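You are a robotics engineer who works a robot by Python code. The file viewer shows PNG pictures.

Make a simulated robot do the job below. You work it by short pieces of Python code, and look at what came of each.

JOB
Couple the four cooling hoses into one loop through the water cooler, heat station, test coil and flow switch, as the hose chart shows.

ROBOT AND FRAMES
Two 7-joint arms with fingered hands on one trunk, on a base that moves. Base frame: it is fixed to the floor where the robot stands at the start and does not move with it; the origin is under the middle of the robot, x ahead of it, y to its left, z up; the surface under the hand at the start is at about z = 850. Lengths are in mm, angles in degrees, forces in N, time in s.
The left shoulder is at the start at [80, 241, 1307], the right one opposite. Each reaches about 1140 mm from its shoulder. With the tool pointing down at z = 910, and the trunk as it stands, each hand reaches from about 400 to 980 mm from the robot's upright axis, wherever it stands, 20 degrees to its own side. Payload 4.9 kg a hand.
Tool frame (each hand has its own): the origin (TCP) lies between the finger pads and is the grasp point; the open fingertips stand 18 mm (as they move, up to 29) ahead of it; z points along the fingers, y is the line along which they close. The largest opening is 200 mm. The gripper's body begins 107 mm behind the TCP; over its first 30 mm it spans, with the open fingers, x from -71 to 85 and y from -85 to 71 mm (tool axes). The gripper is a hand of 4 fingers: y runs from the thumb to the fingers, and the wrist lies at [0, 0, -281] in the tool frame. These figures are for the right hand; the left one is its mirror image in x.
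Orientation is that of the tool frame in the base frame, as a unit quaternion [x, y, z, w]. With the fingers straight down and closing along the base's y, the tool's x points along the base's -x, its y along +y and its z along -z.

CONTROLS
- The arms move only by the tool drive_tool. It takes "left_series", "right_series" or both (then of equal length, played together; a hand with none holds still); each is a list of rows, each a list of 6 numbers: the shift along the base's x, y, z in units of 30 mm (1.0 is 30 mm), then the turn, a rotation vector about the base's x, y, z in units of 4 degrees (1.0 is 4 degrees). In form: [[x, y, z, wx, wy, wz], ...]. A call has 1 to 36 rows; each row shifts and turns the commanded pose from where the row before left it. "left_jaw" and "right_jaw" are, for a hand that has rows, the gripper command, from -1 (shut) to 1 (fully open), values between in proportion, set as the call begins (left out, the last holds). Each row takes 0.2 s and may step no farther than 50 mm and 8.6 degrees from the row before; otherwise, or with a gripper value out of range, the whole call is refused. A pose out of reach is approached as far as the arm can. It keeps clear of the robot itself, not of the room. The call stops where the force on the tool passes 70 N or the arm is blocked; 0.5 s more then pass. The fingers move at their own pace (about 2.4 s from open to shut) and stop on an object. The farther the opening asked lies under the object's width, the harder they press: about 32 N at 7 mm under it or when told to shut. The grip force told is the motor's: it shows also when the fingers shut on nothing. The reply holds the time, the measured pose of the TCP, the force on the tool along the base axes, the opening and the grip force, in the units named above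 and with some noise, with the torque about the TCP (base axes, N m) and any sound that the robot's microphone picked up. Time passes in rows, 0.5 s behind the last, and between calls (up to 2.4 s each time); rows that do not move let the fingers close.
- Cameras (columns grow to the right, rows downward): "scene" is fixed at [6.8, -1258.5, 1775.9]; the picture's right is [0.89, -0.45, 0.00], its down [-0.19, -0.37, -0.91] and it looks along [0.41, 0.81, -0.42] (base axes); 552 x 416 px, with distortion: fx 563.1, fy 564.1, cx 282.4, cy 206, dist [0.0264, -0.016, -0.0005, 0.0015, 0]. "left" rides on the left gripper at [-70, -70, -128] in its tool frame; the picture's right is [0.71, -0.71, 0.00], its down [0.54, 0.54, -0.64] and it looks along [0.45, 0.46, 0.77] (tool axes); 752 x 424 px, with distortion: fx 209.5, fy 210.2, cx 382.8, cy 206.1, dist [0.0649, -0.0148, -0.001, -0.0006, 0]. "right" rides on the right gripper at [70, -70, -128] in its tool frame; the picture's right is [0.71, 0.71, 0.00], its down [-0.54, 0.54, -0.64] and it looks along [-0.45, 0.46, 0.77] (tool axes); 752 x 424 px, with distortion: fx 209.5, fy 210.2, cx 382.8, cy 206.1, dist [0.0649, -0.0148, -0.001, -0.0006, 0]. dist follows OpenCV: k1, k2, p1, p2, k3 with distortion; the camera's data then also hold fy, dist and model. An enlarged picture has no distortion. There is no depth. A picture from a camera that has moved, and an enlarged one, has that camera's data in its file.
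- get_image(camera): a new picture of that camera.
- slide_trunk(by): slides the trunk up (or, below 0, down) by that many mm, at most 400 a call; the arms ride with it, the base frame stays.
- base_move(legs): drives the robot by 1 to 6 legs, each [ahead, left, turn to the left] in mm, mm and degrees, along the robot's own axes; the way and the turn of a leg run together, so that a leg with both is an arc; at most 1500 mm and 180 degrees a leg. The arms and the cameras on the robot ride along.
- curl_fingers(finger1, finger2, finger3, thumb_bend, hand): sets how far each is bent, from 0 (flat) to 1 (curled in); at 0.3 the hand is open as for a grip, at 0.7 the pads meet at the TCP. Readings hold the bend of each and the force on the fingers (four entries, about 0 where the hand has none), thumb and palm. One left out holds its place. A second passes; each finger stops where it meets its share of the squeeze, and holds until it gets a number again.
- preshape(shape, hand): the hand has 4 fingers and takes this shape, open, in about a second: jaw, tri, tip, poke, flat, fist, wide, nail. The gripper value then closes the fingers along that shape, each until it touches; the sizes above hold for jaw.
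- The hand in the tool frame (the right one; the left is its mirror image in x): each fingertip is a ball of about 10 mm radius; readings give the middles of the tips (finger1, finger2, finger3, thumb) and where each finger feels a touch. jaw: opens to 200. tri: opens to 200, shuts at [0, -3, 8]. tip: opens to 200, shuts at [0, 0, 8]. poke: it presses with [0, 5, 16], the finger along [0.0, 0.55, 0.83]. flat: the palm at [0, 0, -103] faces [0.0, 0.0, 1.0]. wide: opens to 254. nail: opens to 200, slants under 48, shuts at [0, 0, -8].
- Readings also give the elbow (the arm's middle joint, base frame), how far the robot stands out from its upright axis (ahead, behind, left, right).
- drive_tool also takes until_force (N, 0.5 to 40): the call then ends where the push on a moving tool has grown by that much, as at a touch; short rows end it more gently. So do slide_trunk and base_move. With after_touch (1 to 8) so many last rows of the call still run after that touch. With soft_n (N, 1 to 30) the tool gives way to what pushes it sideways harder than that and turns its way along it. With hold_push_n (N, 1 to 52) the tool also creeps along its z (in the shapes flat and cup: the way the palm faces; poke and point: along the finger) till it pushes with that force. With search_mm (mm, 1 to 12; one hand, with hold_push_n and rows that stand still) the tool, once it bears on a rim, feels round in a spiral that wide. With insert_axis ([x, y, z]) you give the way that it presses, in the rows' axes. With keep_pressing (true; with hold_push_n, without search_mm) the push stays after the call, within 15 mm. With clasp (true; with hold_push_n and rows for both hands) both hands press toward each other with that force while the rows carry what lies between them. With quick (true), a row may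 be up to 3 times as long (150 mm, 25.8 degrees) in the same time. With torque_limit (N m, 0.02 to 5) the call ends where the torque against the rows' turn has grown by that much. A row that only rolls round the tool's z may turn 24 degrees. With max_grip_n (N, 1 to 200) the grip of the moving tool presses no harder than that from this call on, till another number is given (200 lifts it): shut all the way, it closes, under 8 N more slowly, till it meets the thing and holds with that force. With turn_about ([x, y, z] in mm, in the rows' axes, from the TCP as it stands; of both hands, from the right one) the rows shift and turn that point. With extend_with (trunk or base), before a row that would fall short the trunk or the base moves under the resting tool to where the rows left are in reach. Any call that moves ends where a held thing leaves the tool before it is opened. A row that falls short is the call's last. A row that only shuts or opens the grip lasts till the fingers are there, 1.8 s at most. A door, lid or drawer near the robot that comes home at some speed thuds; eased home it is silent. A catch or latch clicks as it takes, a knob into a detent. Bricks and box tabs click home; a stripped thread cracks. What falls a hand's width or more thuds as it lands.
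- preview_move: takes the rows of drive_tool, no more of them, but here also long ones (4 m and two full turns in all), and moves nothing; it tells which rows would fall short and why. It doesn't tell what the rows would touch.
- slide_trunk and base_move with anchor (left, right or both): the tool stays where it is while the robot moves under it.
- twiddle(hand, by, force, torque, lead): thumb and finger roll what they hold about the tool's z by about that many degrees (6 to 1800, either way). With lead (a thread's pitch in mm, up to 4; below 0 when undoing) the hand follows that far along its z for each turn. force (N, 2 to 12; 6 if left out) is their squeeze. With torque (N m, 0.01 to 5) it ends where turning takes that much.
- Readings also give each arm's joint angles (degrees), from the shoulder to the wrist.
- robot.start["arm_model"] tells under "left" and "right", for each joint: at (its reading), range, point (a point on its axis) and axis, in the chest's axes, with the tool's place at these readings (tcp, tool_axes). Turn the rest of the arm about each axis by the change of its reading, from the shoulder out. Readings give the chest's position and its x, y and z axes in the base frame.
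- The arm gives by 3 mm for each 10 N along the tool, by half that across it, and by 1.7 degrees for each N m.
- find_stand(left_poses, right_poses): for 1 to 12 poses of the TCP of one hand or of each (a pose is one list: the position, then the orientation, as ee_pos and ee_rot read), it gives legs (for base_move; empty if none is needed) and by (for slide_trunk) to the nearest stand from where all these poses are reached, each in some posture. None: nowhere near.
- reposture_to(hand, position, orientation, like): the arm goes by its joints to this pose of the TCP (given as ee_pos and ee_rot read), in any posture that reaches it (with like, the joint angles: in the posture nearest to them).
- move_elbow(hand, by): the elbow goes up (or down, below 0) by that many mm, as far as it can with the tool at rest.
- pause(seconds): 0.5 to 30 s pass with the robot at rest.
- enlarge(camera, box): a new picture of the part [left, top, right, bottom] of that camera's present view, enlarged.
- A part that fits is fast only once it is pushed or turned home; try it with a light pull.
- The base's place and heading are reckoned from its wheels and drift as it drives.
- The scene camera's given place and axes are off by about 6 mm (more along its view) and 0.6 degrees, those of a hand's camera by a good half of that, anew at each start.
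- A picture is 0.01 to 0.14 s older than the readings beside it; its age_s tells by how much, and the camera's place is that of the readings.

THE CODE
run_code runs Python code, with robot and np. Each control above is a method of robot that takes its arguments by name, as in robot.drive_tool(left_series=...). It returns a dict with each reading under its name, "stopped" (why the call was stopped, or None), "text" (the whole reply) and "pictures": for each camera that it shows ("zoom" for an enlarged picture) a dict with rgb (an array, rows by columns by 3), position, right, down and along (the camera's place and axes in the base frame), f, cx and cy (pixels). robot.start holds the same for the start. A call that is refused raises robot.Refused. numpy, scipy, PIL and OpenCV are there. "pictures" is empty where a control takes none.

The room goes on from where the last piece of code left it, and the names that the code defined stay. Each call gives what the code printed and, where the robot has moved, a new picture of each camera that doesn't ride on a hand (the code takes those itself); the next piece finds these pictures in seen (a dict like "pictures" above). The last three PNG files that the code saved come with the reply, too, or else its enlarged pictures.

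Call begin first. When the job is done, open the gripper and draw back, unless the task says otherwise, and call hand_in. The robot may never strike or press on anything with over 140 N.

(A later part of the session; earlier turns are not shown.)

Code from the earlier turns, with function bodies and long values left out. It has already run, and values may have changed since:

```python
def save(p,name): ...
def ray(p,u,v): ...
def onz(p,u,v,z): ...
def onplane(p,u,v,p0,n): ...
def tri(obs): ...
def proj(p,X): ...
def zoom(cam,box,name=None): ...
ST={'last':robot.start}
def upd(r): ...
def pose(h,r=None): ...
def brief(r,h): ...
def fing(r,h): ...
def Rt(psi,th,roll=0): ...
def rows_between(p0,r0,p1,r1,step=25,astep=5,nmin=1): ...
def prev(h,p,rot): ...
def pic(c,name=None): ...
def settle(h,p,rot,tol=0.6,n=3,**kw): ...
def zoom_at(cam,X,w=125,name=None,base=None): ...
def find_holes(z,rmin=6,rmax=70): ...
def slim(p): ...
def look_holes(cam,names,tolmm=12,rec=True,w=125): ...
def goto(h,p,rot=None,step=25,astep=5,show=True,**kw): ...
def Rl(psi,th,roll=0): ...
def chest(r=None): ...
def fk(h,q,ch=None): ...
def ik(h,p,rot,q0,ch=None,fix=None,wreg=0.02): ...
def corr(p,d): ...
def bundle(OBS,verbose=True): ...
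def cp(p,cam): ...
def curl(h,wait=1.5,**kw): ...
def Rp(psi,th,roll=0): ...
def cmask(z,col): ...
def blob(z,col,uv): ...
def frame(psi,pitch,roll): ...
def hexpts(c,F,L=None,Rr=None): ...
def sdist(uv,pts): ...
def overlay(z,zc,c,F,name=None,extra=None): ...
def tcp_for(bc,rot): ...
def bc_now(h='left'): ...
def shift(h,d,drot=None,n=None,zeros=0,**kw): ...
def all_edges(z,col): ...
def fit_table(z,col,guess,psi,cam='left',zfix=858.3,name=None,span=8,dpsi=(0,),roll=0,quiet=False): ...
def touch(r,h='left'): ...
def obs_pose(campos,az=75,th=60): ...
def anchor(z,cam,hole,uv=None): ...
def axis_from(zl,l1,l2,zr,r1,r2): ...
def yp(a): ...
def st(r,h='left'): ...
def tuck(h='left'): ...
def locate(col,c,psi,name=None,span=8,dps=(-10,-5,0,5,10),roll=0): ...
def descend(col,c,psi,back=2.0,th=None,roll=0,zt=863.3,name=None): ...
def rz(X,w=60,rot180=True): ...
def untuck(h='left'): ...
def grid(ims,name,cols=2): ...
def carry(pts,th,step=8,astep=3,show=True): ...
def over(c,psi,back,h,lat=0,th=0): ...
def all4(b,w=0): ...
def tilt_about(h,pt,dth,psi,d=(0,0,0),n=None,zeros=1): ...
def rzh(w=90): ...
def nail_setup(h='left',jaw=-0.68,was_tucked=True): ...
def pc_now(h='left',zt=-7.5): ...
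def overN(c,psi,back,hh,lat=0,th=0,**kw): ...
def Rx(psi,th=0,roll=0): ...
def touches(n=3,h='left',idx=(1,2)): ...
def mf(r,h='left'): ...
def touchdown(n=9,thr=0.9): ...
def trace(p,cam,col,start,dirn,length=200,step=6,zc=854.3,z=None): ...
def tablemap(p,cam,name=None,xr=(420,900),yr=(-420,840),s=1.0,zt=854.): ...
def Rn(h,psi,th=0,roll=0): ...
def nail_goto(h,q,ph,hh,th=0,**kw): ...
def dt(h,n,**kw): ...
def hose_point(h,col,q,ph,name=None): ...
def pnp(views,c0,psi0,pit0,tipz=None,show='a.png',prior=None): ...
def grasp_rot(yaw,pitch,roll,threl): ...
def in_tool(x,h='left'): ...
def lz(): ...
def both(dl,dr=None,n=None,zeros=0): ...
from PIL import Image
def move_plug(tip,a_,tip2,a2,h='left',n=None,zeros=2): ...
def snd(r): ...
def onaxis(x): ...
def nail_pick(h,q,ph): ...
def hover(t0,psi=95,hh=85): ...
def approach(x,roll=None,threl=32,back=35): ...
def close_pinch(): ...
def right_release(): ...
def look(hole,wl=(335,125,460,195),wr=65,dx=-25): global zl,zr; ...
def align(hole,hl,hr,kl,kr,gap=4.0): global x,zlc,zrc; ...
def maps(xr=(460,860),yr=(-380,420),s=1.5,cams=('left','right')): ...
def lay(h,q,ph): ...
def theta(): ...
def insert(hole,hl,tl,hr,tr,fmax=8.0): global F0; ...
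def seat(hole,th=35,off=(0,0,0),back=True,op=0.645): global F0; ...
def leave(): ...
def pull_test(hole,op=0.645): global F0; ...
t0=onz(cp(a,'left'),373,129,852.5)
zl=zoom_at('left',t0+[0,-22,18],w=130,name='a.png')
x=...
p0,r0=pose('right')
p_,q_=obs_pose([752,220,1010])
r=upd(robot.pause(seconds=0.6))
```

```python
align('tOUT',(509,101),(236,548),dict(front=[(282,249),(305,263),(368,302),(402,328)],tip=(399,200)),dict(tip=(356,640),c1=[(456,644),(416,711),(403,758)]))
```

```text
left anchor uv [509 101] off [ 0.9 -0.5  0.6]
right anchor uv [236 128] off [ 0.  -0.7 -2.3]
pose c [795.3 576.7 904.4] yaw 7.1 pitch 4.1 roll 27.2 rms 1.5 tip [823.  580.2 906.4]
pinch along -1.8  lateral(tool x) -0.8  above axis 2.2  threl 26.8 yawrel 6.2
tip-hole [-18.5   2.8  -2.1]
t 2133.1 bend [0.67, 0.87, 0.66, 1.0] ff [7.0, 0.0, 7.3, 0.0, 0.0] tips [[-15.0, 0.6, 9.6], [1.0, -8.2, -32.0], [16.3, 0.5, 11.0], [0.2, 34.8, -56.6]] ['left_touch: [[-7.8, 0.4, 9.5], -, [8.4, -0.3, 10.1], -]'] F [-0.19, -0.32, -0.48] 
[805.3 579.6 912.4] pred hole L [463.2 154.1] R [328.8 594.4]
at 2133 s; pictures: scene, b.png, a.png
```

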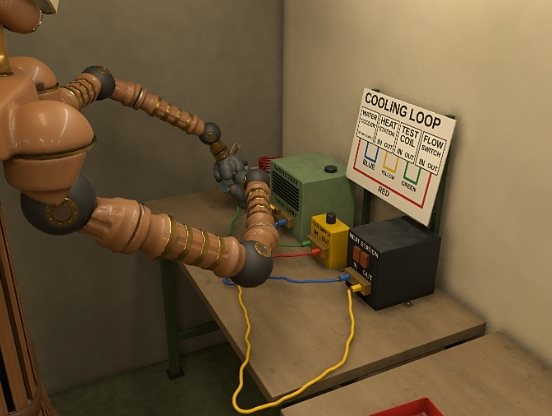

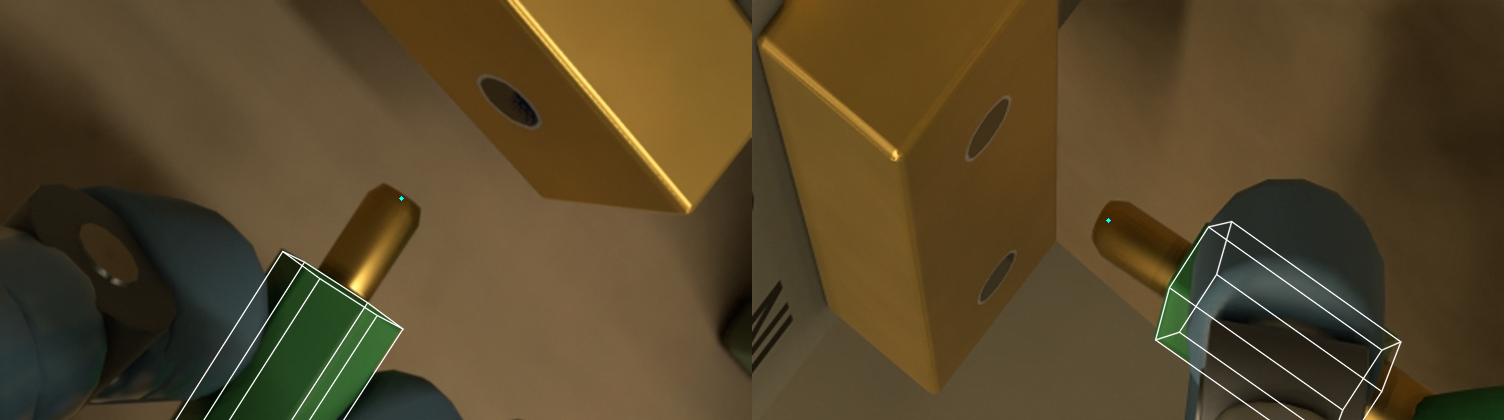

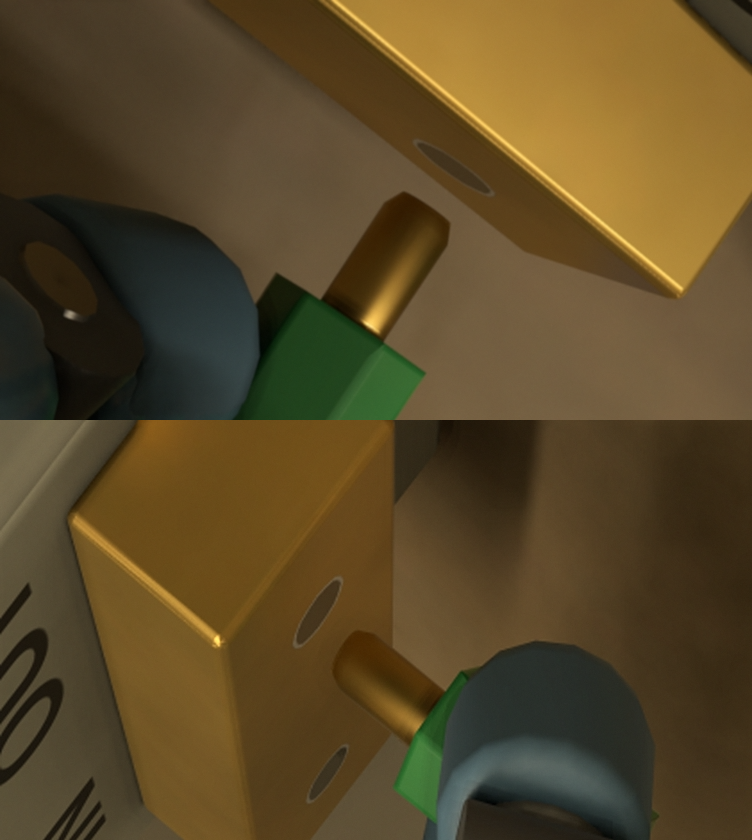

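```python
ok=insert('tOUT',(454,168),(425,210),(318,612),(349,650),fmax=7.5)
if ok:
    Image.open('a.png').save('b.png'); print(seat('tOUT',th=34,off=(0,0.5,1.5),op=0.635))
```

```text
left anchor uv [454 168] off [1.6 0.1 0.2]
right anchor uv [318 192] off [ 0.1 -0.7 -2.3]
tip-hole [-5.4  0.5  0.9] [0. 0.] theta 26.56469182199666
s-g -2.4 [ 3.1 -1.8 -1.7] [ 0.  -0.1  0.6] [7.1, 0.1, 7.4] []
s-g 0.6 [ 5.  -1.3 -0.3] [-0.4 -0.2  0.3] [7.0, 0.1, 7.4] []
s-g 3.6 [ 9.9 -0.6  0.1] [-1.2 -0.1  0.1] [6.3, 0.0, 6.7] []
s-g 6.6 [10.6 -2.  -0.4] [-3.  -0.2  0.4] [6.7, 0.0, 7.0] []
s-g 9.6 [13.3 -3.1 -1.3] [-5.5 -0.   0.3] [7.0, 0.0, 7.4] []
leaned [-4.3 -0.2 -0.4]
s-g 12.6 [16.1 -2.  -0.2] [-5.  -0.6 -0.1] [6.7, 0.0, 7.7] []
s-g 15.6 [18.1 -1.1 -0.1] [-8.1 -1.5  0.9] [7.1, 0.0, 9.1] []
[823.3 578.  911.7] pred hole L [342.9 210.5] R [276.9 554.5]
eased [ 0.7  0.5 -0.7]
err [-0.6  0.1  0.1] [0.0, 0.0, 0.1, 0.0, 0.0, 0.1]
t 2157.1 bend [0.69, 0.86, 0.7, 1.0] ff [5.2, 0.0, 3.9, 0.0, 0.0] tips [[-12.9, 1.1, 8.3], [1.2, -8.1, -31.3], [10.3, 0.1, 7.0], [0.1, 34.6, -55.7]] ['left_touch: [[-5.7, 2.5, 10.4], -, [3.8, 1.0, 10.0], -]'] F [-0.27, -1.08, 1.86] 
[799.5 576.9 910.7] [-5.3 -0.6  3.3] [6.3, 0.0, 5.1, 0.0, 0.0, 0.1] []
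[801.8 577.4 911.7] [-10.6  -0.6   2.8] [6.7, 0.0, 6.1, 0.0, 0.0, 0.1] []
[805.3 577.2 913.1] [-16.   -1.2   2. ] [6.6, 0.1, 8.9, 0.0, 0.0, 0.0] []
[809.3 578.4 913.5] [-20.6  -1.2   3.4] [7.1, 0.1, 11.7, 0.0, 0.0, 0.1] []
[810.6 578.4 915.4] [-25.   -2.6   3.9] [12.0, 0.1, 15.7, 0.1, 0.0, 0.0] []
[815.4 577.2 915.4] [-31.   -2.    4.9] [15.4, 0.1, 18.9, 0.1, 0.0, 0.0] []
[820.3 576.7 917.3] [-29.9  -0.6   6.4] [17.1, 0.0, 17.7, 0.0, 0.0, 0.0] ['heard: snap']
eased / light pull [ 3.5 -0.5  2.1]
True
at 2171 s; pictures: scene, b.png, a.png
```

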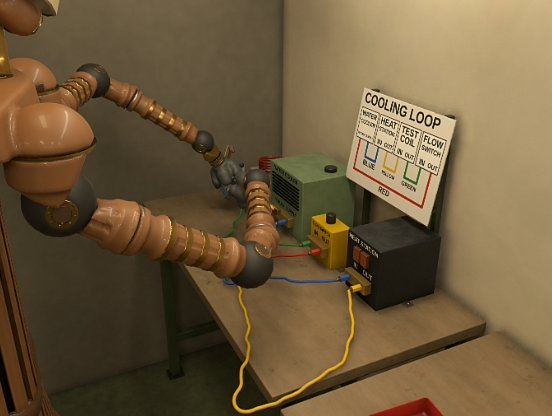

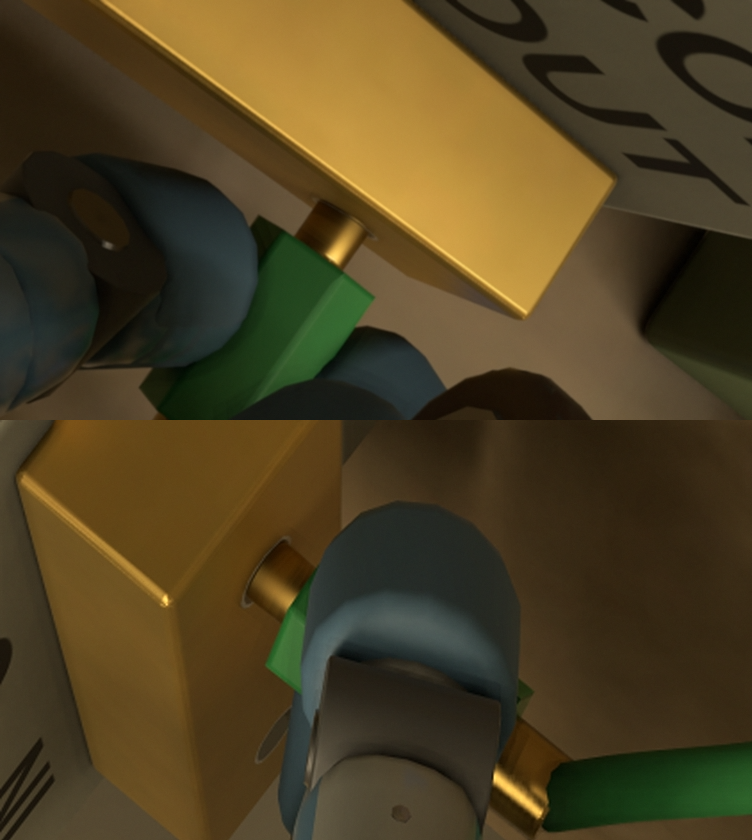

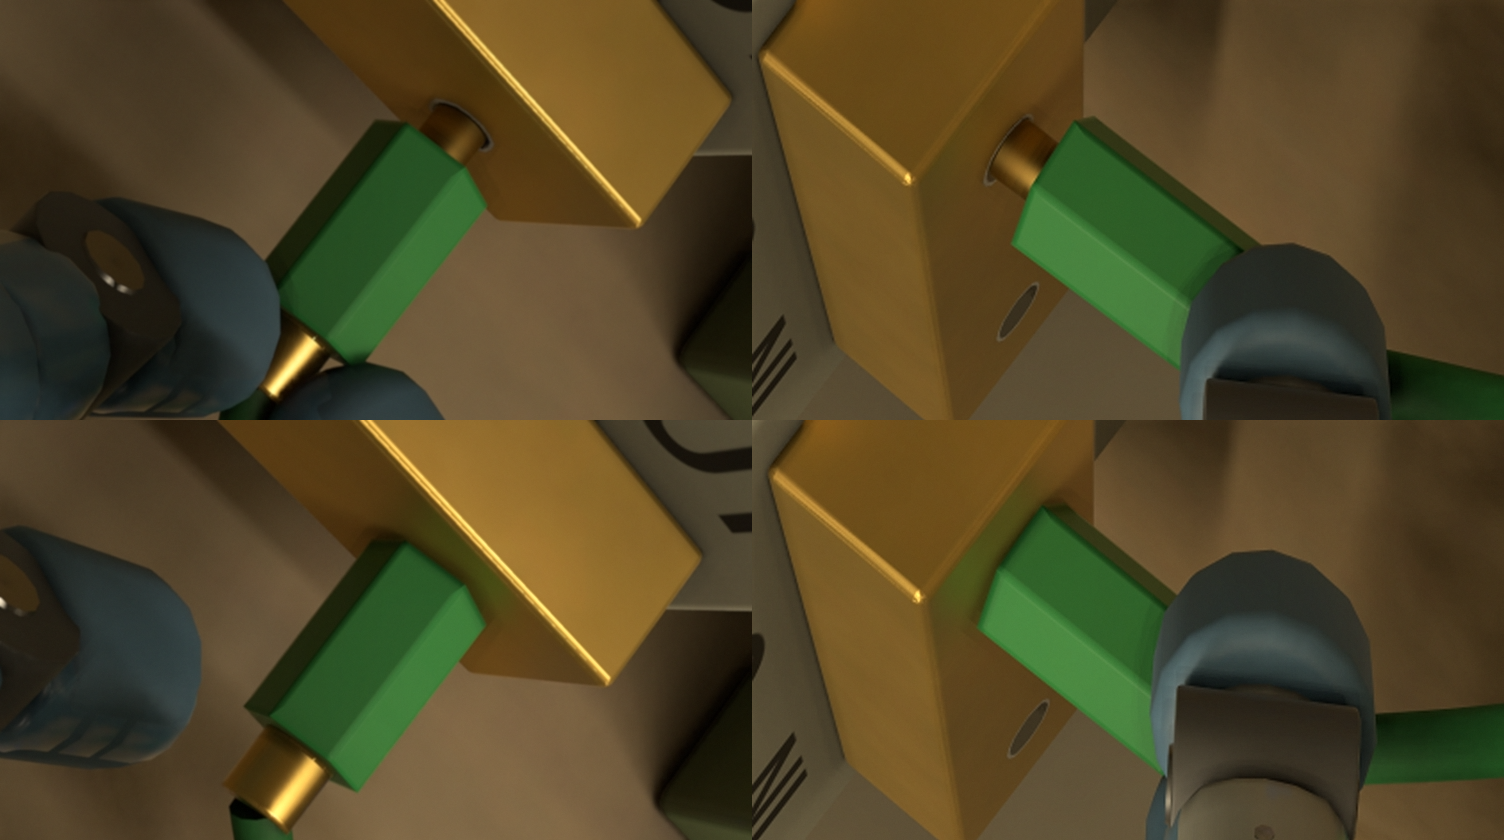

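```python
r=leave()
r=goto('right',[620,-60,1060],Rt(80,20),step=20,astep=4,show=False)
r=goto('right',[560,-200,1050],Rt(80,5),step=20,astep=4,show=False)
r=upd(robot.preshape(shape='nail',hand='right')); r=dt('right',8,jaw=-0.74,max_grip_n=5)
r=goto('right',[520,-160,1030],Rt(80,0),step=20,astep=4,show=False)
r=goto('left',[660,200,1080],Rp(80,0),step=20,astep=4,show=False); r=upd(robot.pause(seconds=0.5))
a=pic('left'); b=pic('right'); Image.fromarray(np.vstack([tablemap(p,c,None,xr=(380,860),yr=(-420,420),s=1.3) for p,c in ((a,'left'),(b,'right'))])).save('b.png'); zoom('scene',[170,220,390,385],'c.png')
```

```text
at 2197 s; pictures: scene, b.png, c.png
```

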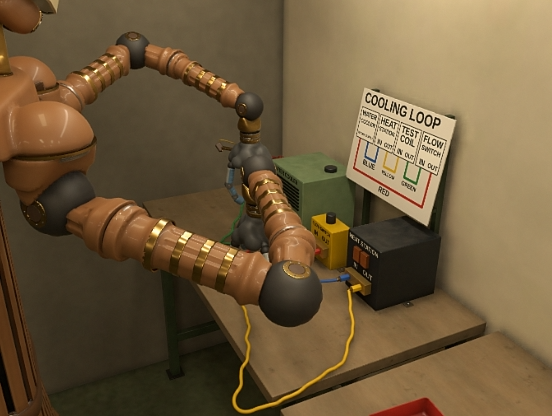

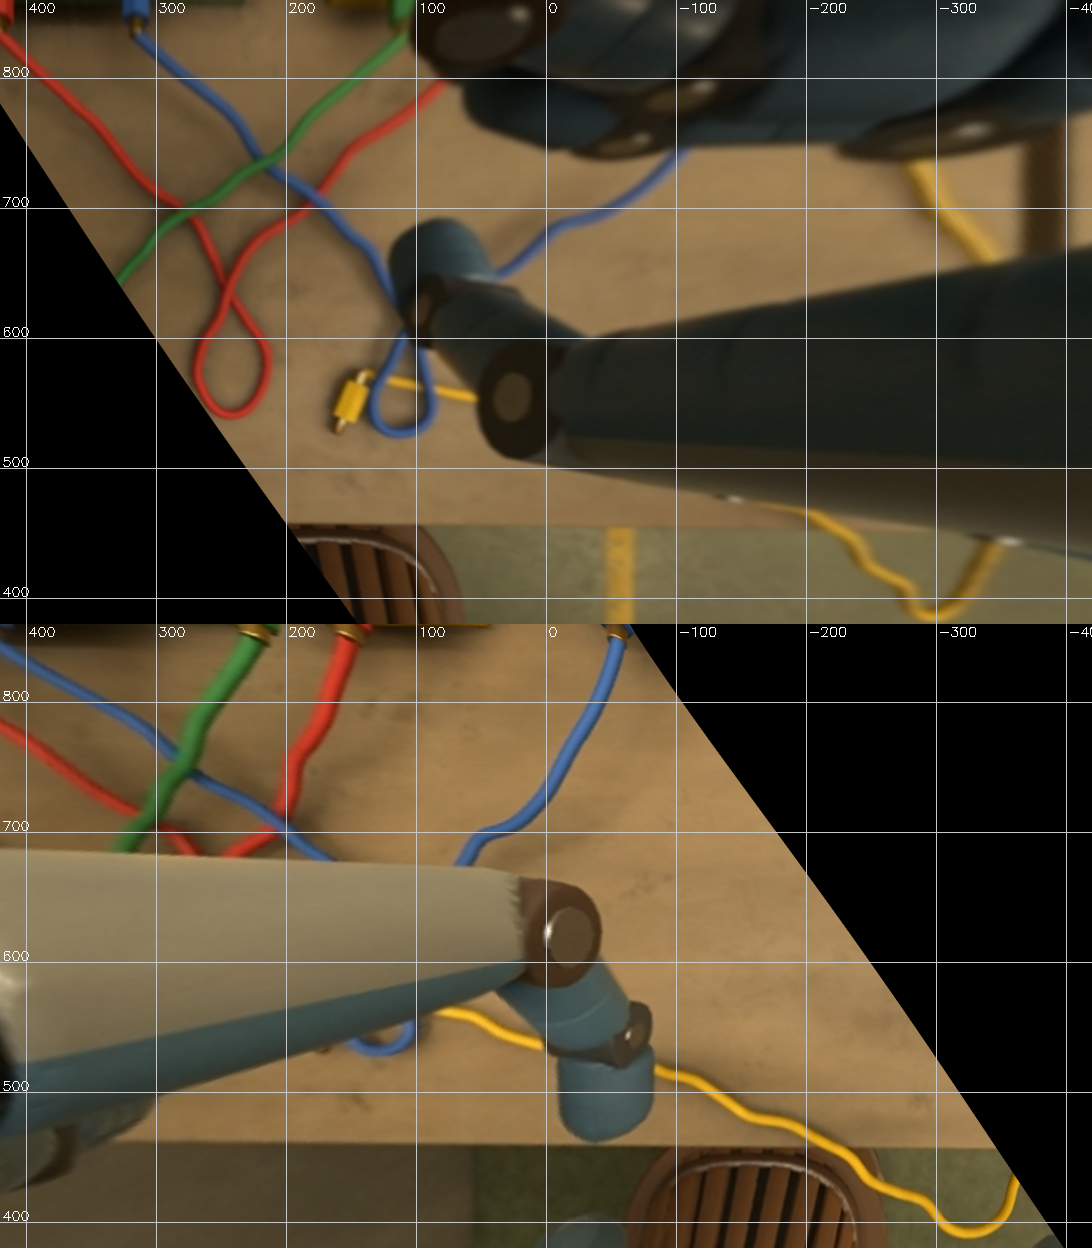

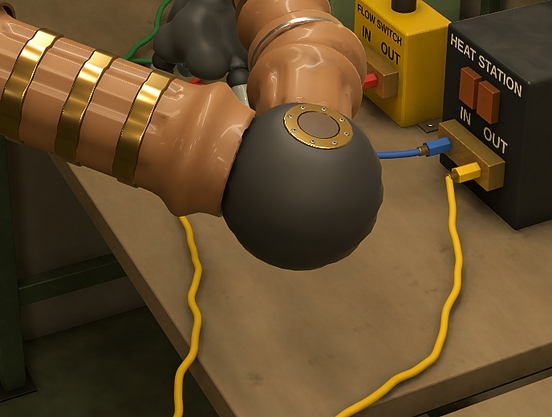

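```python
r=goto('left',[660,260,1080],Rp(88,-10),step=20,astep=4,show=False)
r=nail_goto('right',[520,-60],90,55,step=12); r=upd(robot.pause(seconds=0.5))
q=hose_point('right','yellow',np.array([521,-60.]),78,name='z.png'); print(q)
r=nail_pick('right',q,90)
ims=[]
for X,hh in (([535,-120],35),([550,-180],45),([565,-225],60)):
    r=nail_goto('right',X,92,hh,0,step=7,astep=2); r=upd(robot.pause(seconds=0.5)); print(mf(r,'right')); ims.append(zoom_at('right',[570,X[1]+220,860],w=200)['rgb'])
ims.append(zoom('scene',[190,240,420,412])['rgb']); grid(ims,'a.png')
```

```text
hose [[-8.0, -1.4, 7.4], [-4.0, -1.5, 7.5], [0.0, -1.9, 7.8], [4.0, -2.5, 7.6], [8.0, -3.1, 7.8]]
[523.1 -60.4 854.3]
pre [523.8 -59.1 863.4] [ 0.  -0.1 -0.1]
press [524.1 -59.8 858.9] [0.1 0.2 1.6]
t 2209.5 bend [0.14, 0.74, 0.14, 0.65] ff [3.0, 0.0, 2.9, 0.0, 0.0] tips [[134.1, 0.3, -3.4], [-0.2, 10.9, -6.9], [-134.3, 0.3, -5.0], [0.4, -11.0, -7.1]] ['right_touch: [[133.3, 0.2, 3.9], -, [-134.0, -0.4, 3.4], -]'] F [-0.43, 0.1, 4.42] 
t 2211.4 bend [0.23, 0.74, 0.23, 0.65] ff [0.1, 0.0, 0.0, 0.0, 0.1] tips [[121.5, -0.2, 3.3], [-0.2, 10.9, -6.9], [-121.4, 0.4, 4.1], [0.4, -11.0, -7.1]] [] F [-0.14, -0.4, -0.27] 
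[ 0.   0.2 -0.8]
[0.1 0.7 0.2]
[-0.4 -0.1 -0.5]
at 2220 s; pictures: scene, z.png, a.png
```

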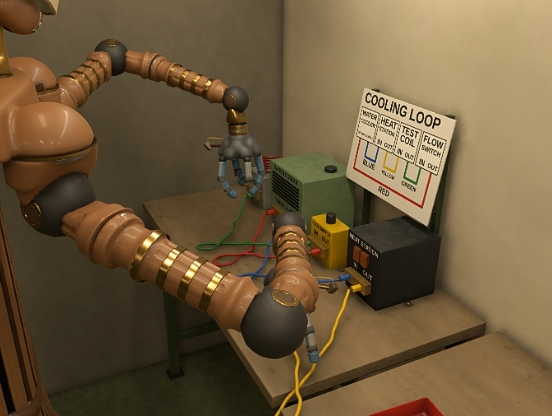

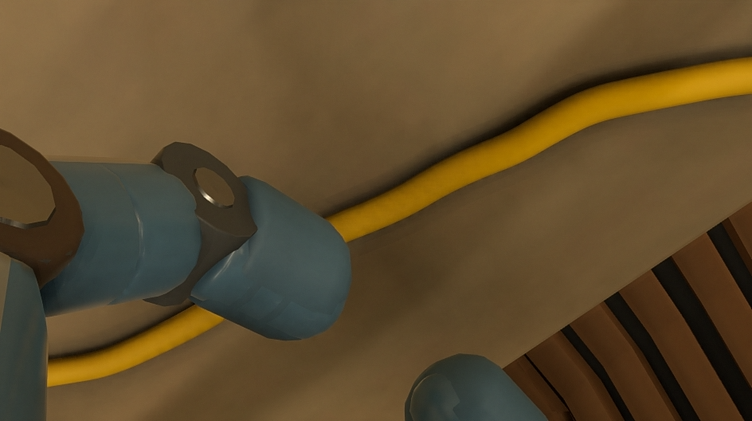

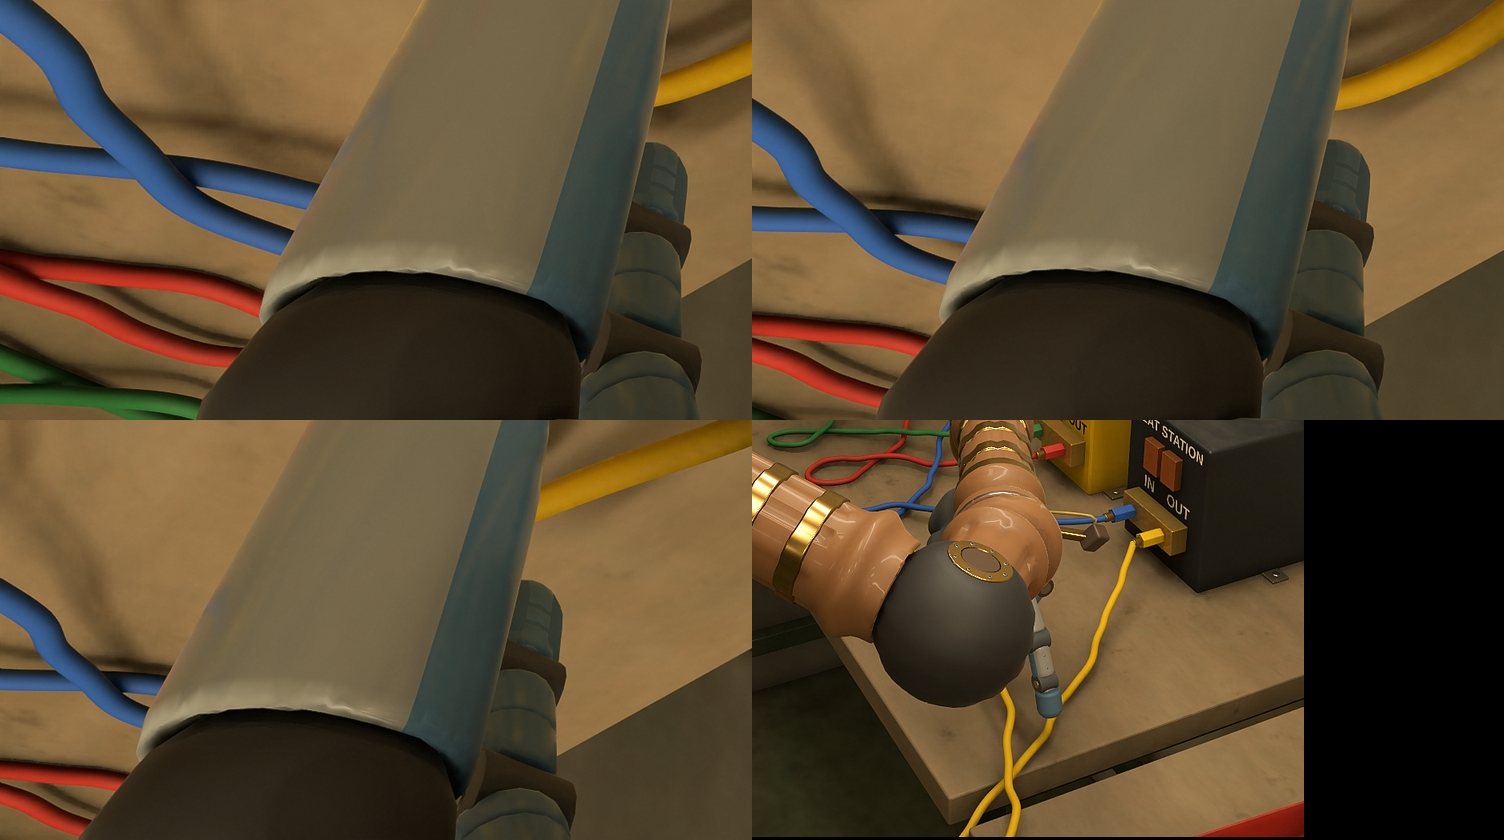

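```python
r=nail_goto('right',[570,-215],98,130,10,step=7,astep=2); r=upd(robot.pause(seconds=0.5))
r=nail_goto('right',[570,-232],98,122,10,step=5,astep=2); r=curl('right',2,finger3=0.5)
r=goto('left',[620,20,1000],Rp(92,-10),step=15,astep=4,show=False); r=upd(robot.pause(seconds=0.6))
a=pic('left'); b=pic('right'); grid([a['rgb'],b['rgb']],'a.png',cols=1); zoom('left',[290,60,470,161],'b.png')
```

```text
at 2233 s; pictures: scene, a.png, b.png
```

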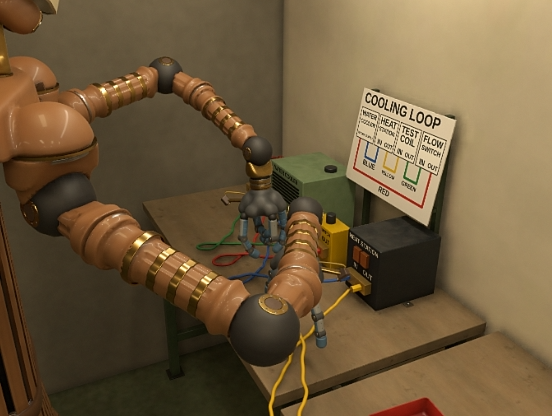

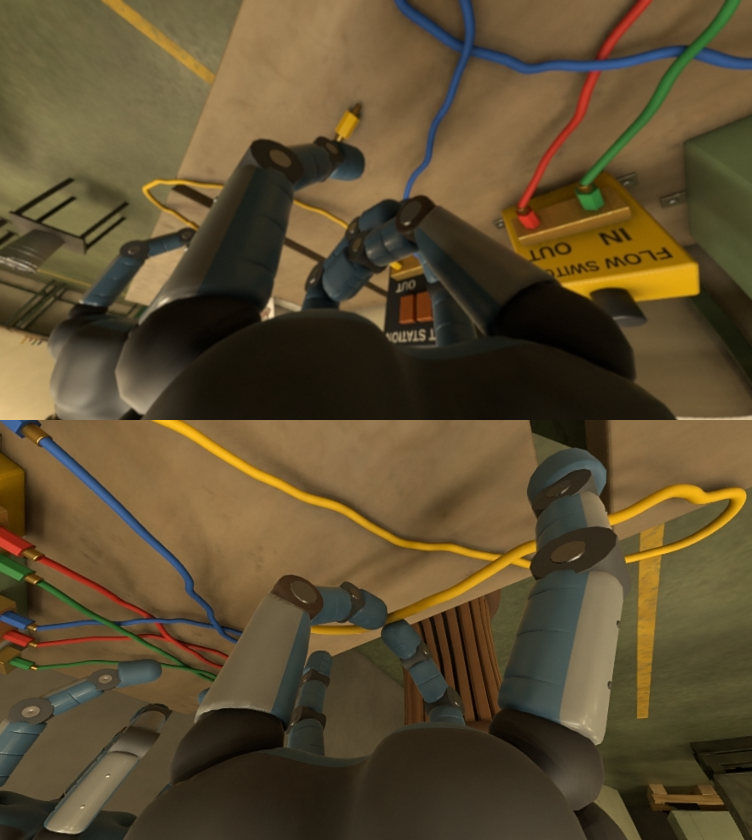

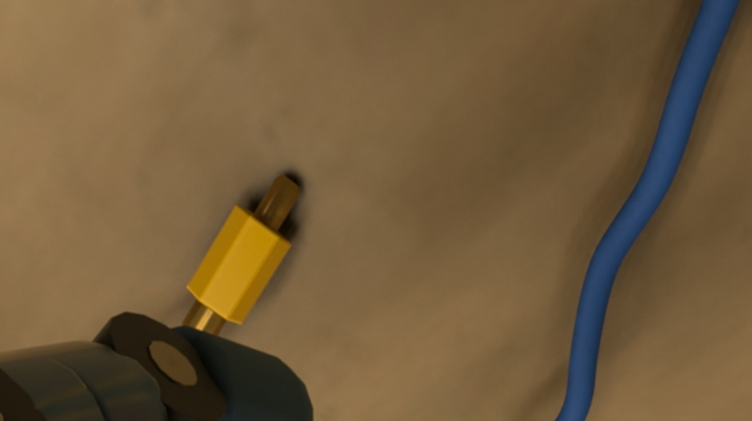

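```python
t0=onz(cp(a,'left'),359,104,852.5); print(t0)
r=shift('right',[0,-3,25],n=6,zeros=3)
r=hover(t0,95,92)
zl=zoom_at('left',t0+[0,-20,18],w=130,name='a.png')
```

```text
[584.6  -7.6 852.5]
at 2238 s; pictures: scene, a.png
```

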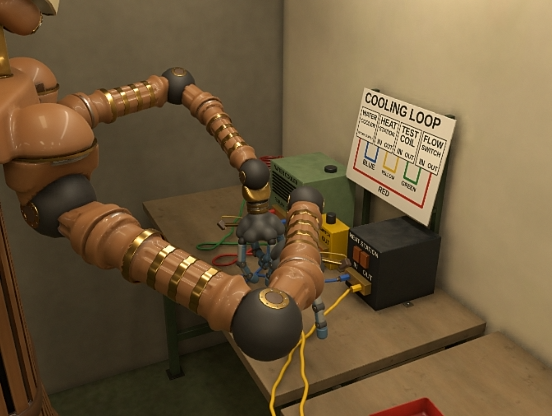

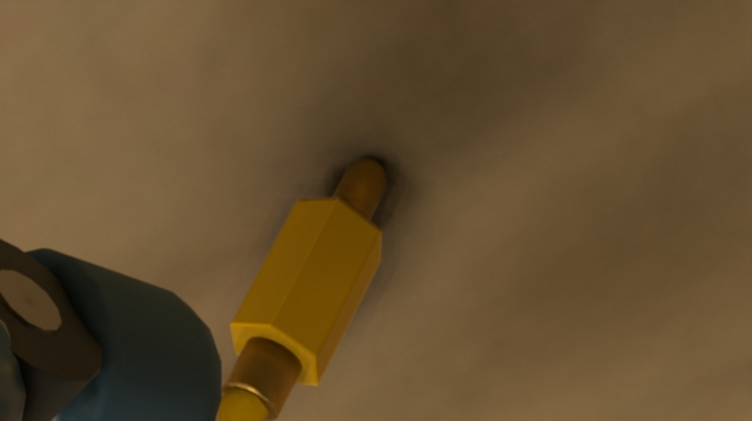

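```python
x=pnp([(zl,cp(zl,'left'),dict(front=[None,(298,200),(338,197),(381,230),(381,262)],rear=[(236,354),(231,323),(270,324),(316,357),(318,386)],tip=(369,172),joint=(249,400)))],t0+[0,-25,18],100,-48,tipz=852.5,show='b.png')
p0,r0=pose('right'); print(p0,[ (p0+r0.apply(t)).round() for t in ST['last']['right_fingertips']])
if -59<x[4]<-33: G,z1,z2=approach(x)
```

```text
pose c [589.5 -44.6 876.1] yaw 99.3 pitch -61.2 roll -5.3 rms 1.0 tip [587.3 -31.3 851.5]
[ 568.3 -234.   991.8] [array([ 584., -352.,  968.]), array([ 558., -236.,  999.]), array([ 555., -143.,  992.]), array([ 580., -233.,  997.])]
at 2238 s; pictures: b.png
```

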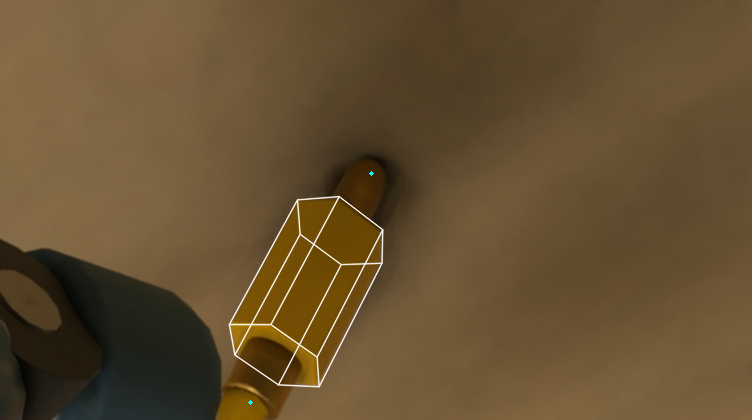

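```python
G,z1,z2=approach(x)
```

```text
roll 24.729733321260767 toolz [-0.3 -0.5 -0.8]
t 2244.8 bend [0.63, 0.87, 0.63, 1.0] ff [0.0, 0.1, 0.1, 0.0, 0.0] tips [[-26.6, 0.7, 8.2], [1.2, -7.5, -33.1], [27.4, -0.1, 8.2], [0.0, 35.1, -56.0]] [] F [-0.07, 0.07, -0.02] 
err [ 0.7  0.7 -0.9]
at 2245 s; pictures: scene, a.png
```

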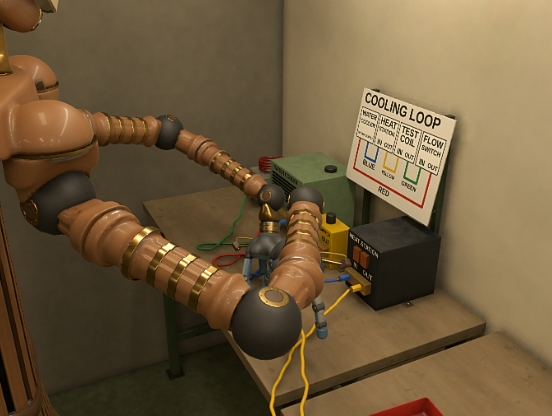

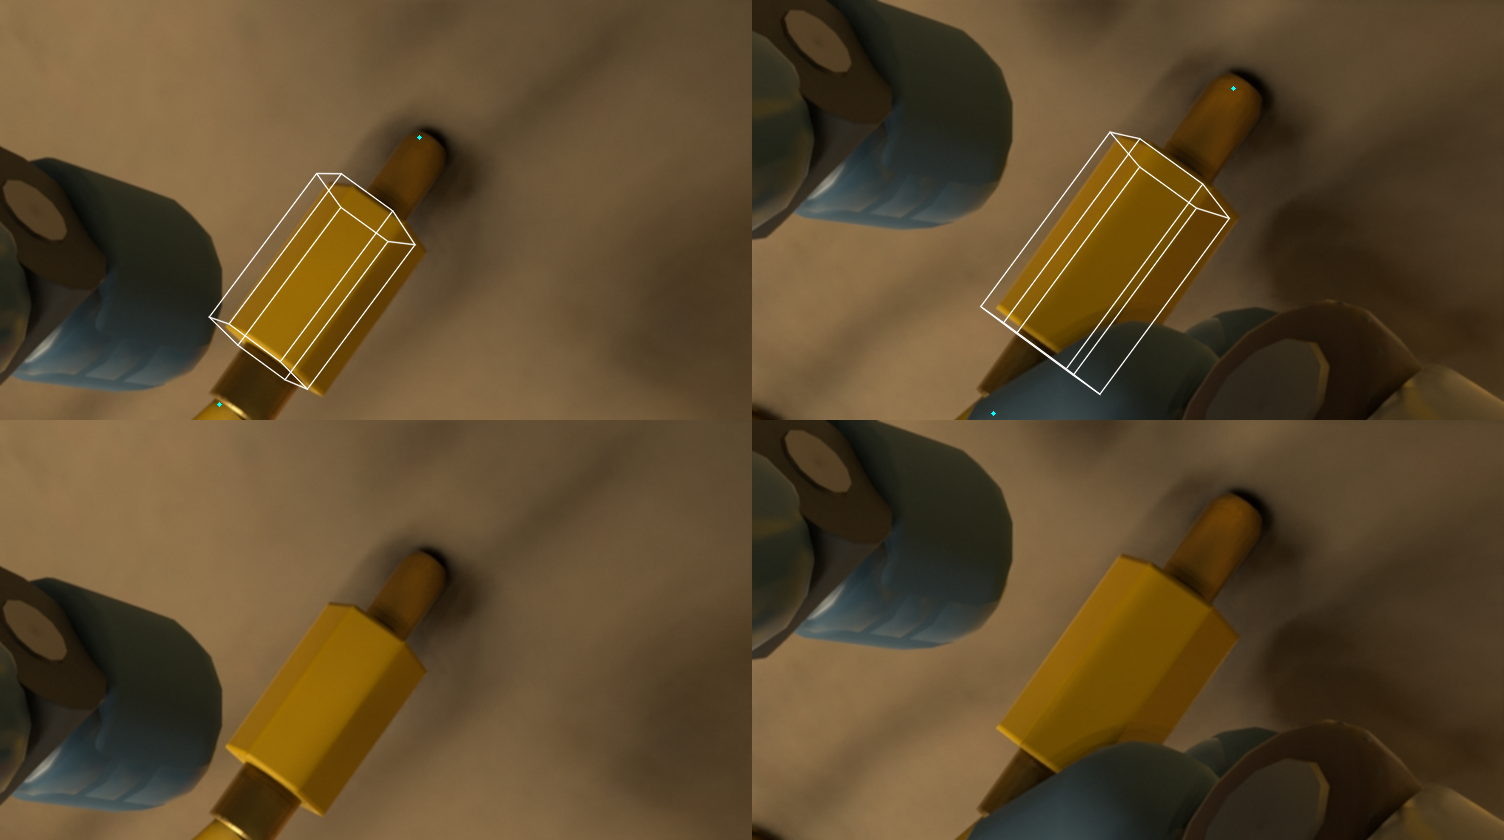

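```python
r=close_pinch(); z3=zoom('left',[325,145,450,215])
r=shift('left',[0,0,60],n=7,zeros=1); st(r)
assert r['left_finger forces'][0]>3
r=both([-70,110,15],[-75,110,-15],n=14,zeros=1); b1=pic('right')
r=both([-10,100,10],[-20,100,-10],n=12,zeros=1); st(r); b2=pic('right')
grid([z3['rgb'],b1['rgb'],zoom('scene',[180,230,428,416])['rgb'],b2['rgb']],'a.png'); print(pose('right')[0],pose('left')[0])
```

```text
t 2247.8 bend [0.67, 0.87, 0.68, 1.0] ff [5.9, 0.0, 5.9, 0.1, 0.0] tips [[-15.8, 0.8, 8.4], [0.7, -8.3, -31.2], [15.1, -0.2, 9.0], [0.3, 34.1, -55.8]] ['left_touch: [[-8.8, 0.6, 9.0], -, [9.2, 0.8, 8.5], -]'] F [-0.11, -0.07, 0.34] 
t 2249.7 bend [0.66, 0.87, 0.67, 1.0] ff [6.7, 0.1, 6.5, 0.0, 0.0] tips [[-16.3, 0.5, 10.9], [0.7, -8.3, -31.2], [14.9, -0.9, 9.9], [0.1, 34.5, -56.0]] ['left_touch: [[-8.4, -0.3, 9.8], -, [6.9, 0.4, 11.8], -]'] F [0.04, 0.17, 0.91] 
t 2251.7 bend [0.66, 0.87, 0.67, 1.0] ff [6.5, 0.1, 6.3, 0.0, 0.0] tips [[-16.1, 0.7, 10.7], [0.7, -8.3, -31.2], [14.9, -0.9, 9.9], [0.1, 34.5, -56.0]] ['left_touch: [[-9.2, -0.3, 9.9], -, [8.0, -0.7, 10.9], -]'] F [-0.7, 0.6, -0.1] 
t 2258.9 bend [0.66, 0.87, 0.67, 1.0] ff [6.3, 0.1, 6.5, 0.0, 0.1] tips [[-16.1, 0.7, 10.7], [0.7, -8.3, -31.2], [14.9, -0.9, 9.9], [0.1, 34.5, -56.0]] ['left_touch: [[-9.6, -0.8, 10.0], -, [7.9, 0.2, 11.2], -]'] F [1.4, 0.5, -0.4] 
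[472.4 -23.2 963.9] [512.1 168.  969.2]
at 2259 s; pictures: scene, a.png
```

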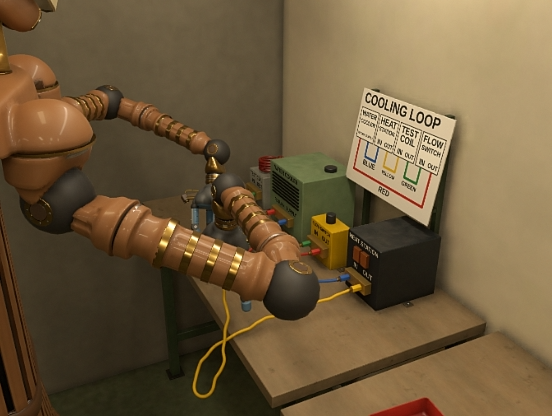

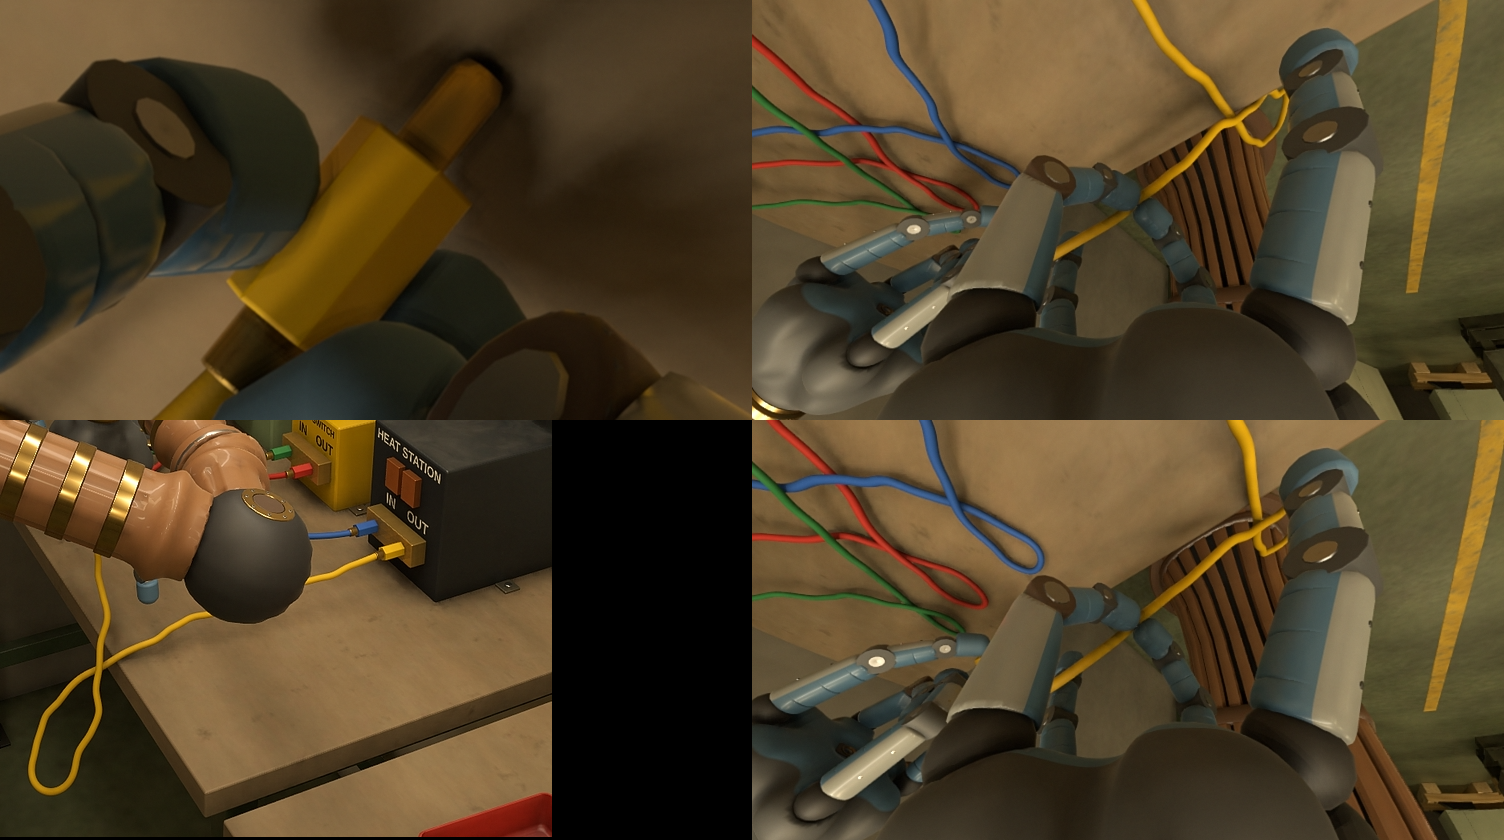

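```python
r=curl('right',2,finger2=0.5,thumb_bend=0.5); st(r,'right')
r=shift('right',[0,-20,100],n=8,zeros=0); r=goto('right',[560,-330,1100],Rt(75,15),step=20,show=False); r=upd(robot.preshape(shape='fist',hand='right'))
p_,q_=obs_pose([560,-620,1150],az=70,th=50); print(prev('right',p_,q_)[:150])
ims=[zoom('scene',[140,200,428,416])['rgb']]
for P in [(560,260,1000,85),(610,360,1000,70),(660,460,990,50)]:
    r=carry([P],31,step=8,astep=3,show=False); r=upd(robot.pause(seconds=0.5)); print(mf(r),r['left_finger forces'][:3],r['left_elbow']); ims.append(zoom('scene',[140,200,428,416])['rgb'])
    if np.linalg.norm(mf(r))>2.5: break
grid(ims,'a.png'); pic('right','b.png')
```

```text
t 2263.1 bend [0.23, 0.53, 0.37, 0.51] ff [0.0, 0.0, 0.1, 0.0, 0.1] tips [[121.5, -0.2, 3.3], [-0.5, 53.0, 7.8], [-90.7, 0.6, 15.5], [0.0, -53.7, 6.2]] [] F [0.02, 0.31, -0.23] 
every row is in reach
right fingertips at the last pose, as now bent (base frame): [[530.0, -471.0, 1148.0], [543.0, -462.0, 1128.0], [543.0, -483.0, 
[-0.1 -0.3 -0.4] [6.3, 0.0, 6.2] [461.1, 445.2, 1479.1]
[-0.1 -0.5 -0.8] [6.2, 0.0, 6.3] [397.4, 538.1, 1469.3]
[-0.2 -0.6 -0.6] [6.4, 0.0, 6.3] [325.6, 603.3, 1461.5]
at 2286 s; pictures: scene, a.png, b.png
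```

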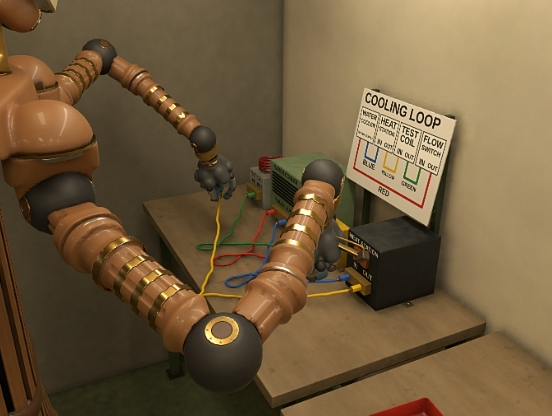

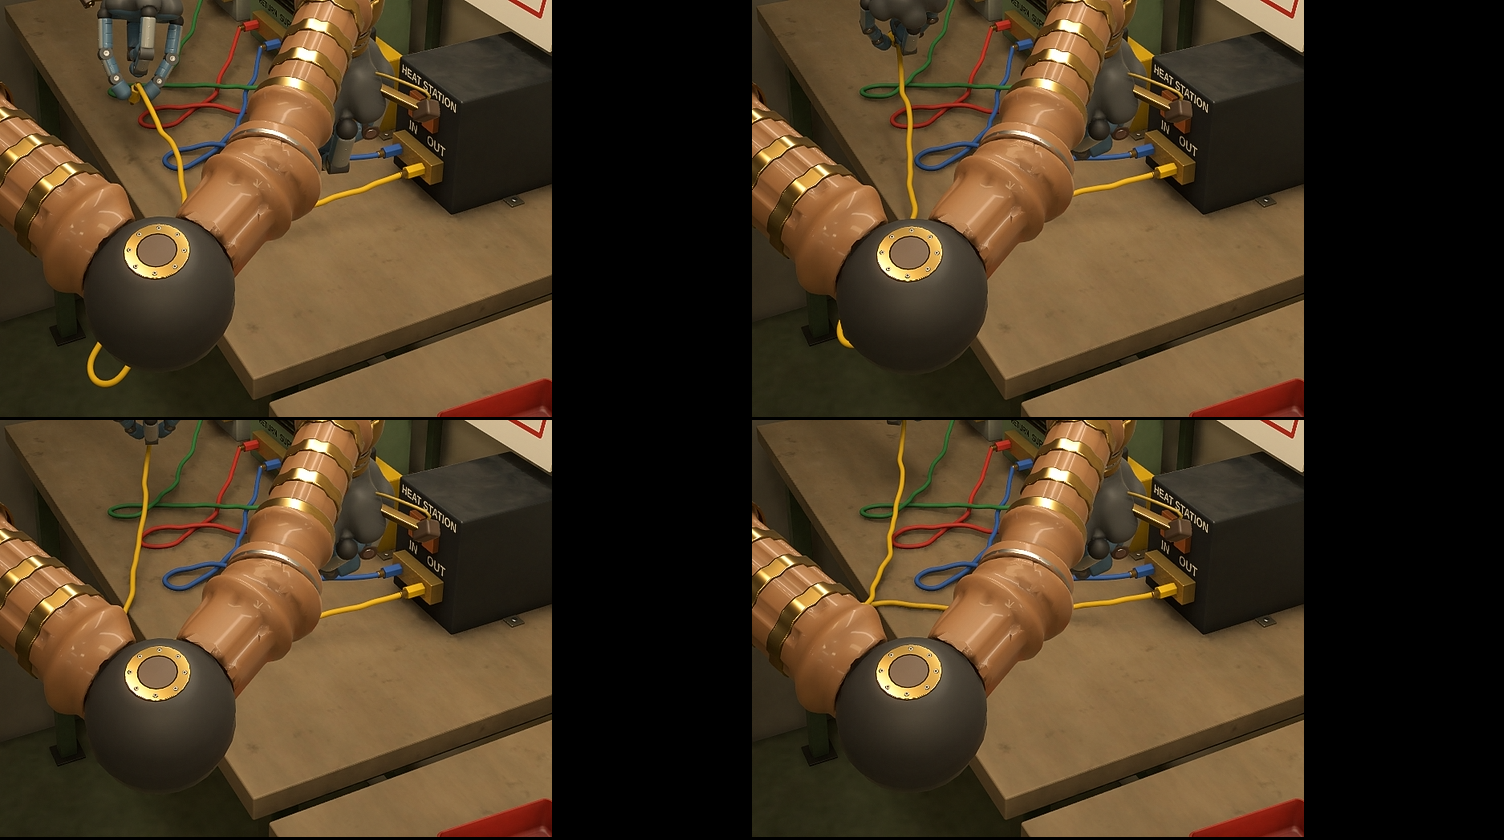

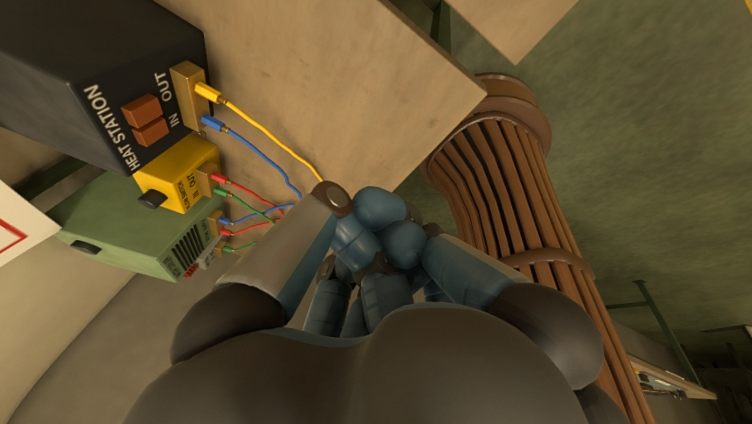

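```python
p_,q_=obs_pose([600,-330,1080],az=80,th=55); print(prev('right',p_,q_)[:150]); r=goto('right',p_,q_,step=20,astep=4)
ims=[pic('right')['rgb'][::-1,::-1]]
for P in [(700,550,975,35),(735,610,950,15),(755,638,925,0.7)]:
    r=carry([P],31,step=6,astep=3,show=False); r=upd(robot.pause(seconds=0.7)); print(mf(r),r['left_finger forces'][:3],r['left_elbow']); ims.append(zoom('right',[250,40,602,238])['rgb'][::-1,::-1])
    if np.linalg.norm(mf(r))>2.5: break
grid(ims,'a.png'); zoom('scene',[150,180,390,360],'b.png')
```

```text
every row is in reach
right fingertips at the last pose, as now bent (base frame): [[540.0, -242.0, 1130.0], [571.0, -221.0, 1079.0], [547.0, -233.0, 
goto right pos [ 557.6 -173.6 1063.6] err [ 1.4  1.4 -0.3] aerr [ 0.1 -0.1 -0.2] F [0.1, -0.1, 0.3] stop None elbow [165.8, -570.5, 1066.5] J [81.8, 49.0, -83.7, 123.8, 95.3, -75.6, -134.0] []
[ 0.4 -0.1 -0.3] [6.3, 0.0, 6.6] [279.6, 631.4, 1461.0]
[ 0.1  0.3 -0.8] [6.3, 0.0, 6.5] [259.1, 645.7, 1443.6]
[-0.3 -0.5 -0.2] [6.1, 0.0, 6.7] [254.9, 655.5, 1403.3]
at 2301 s; pictures: scene, a.png, b.png
```

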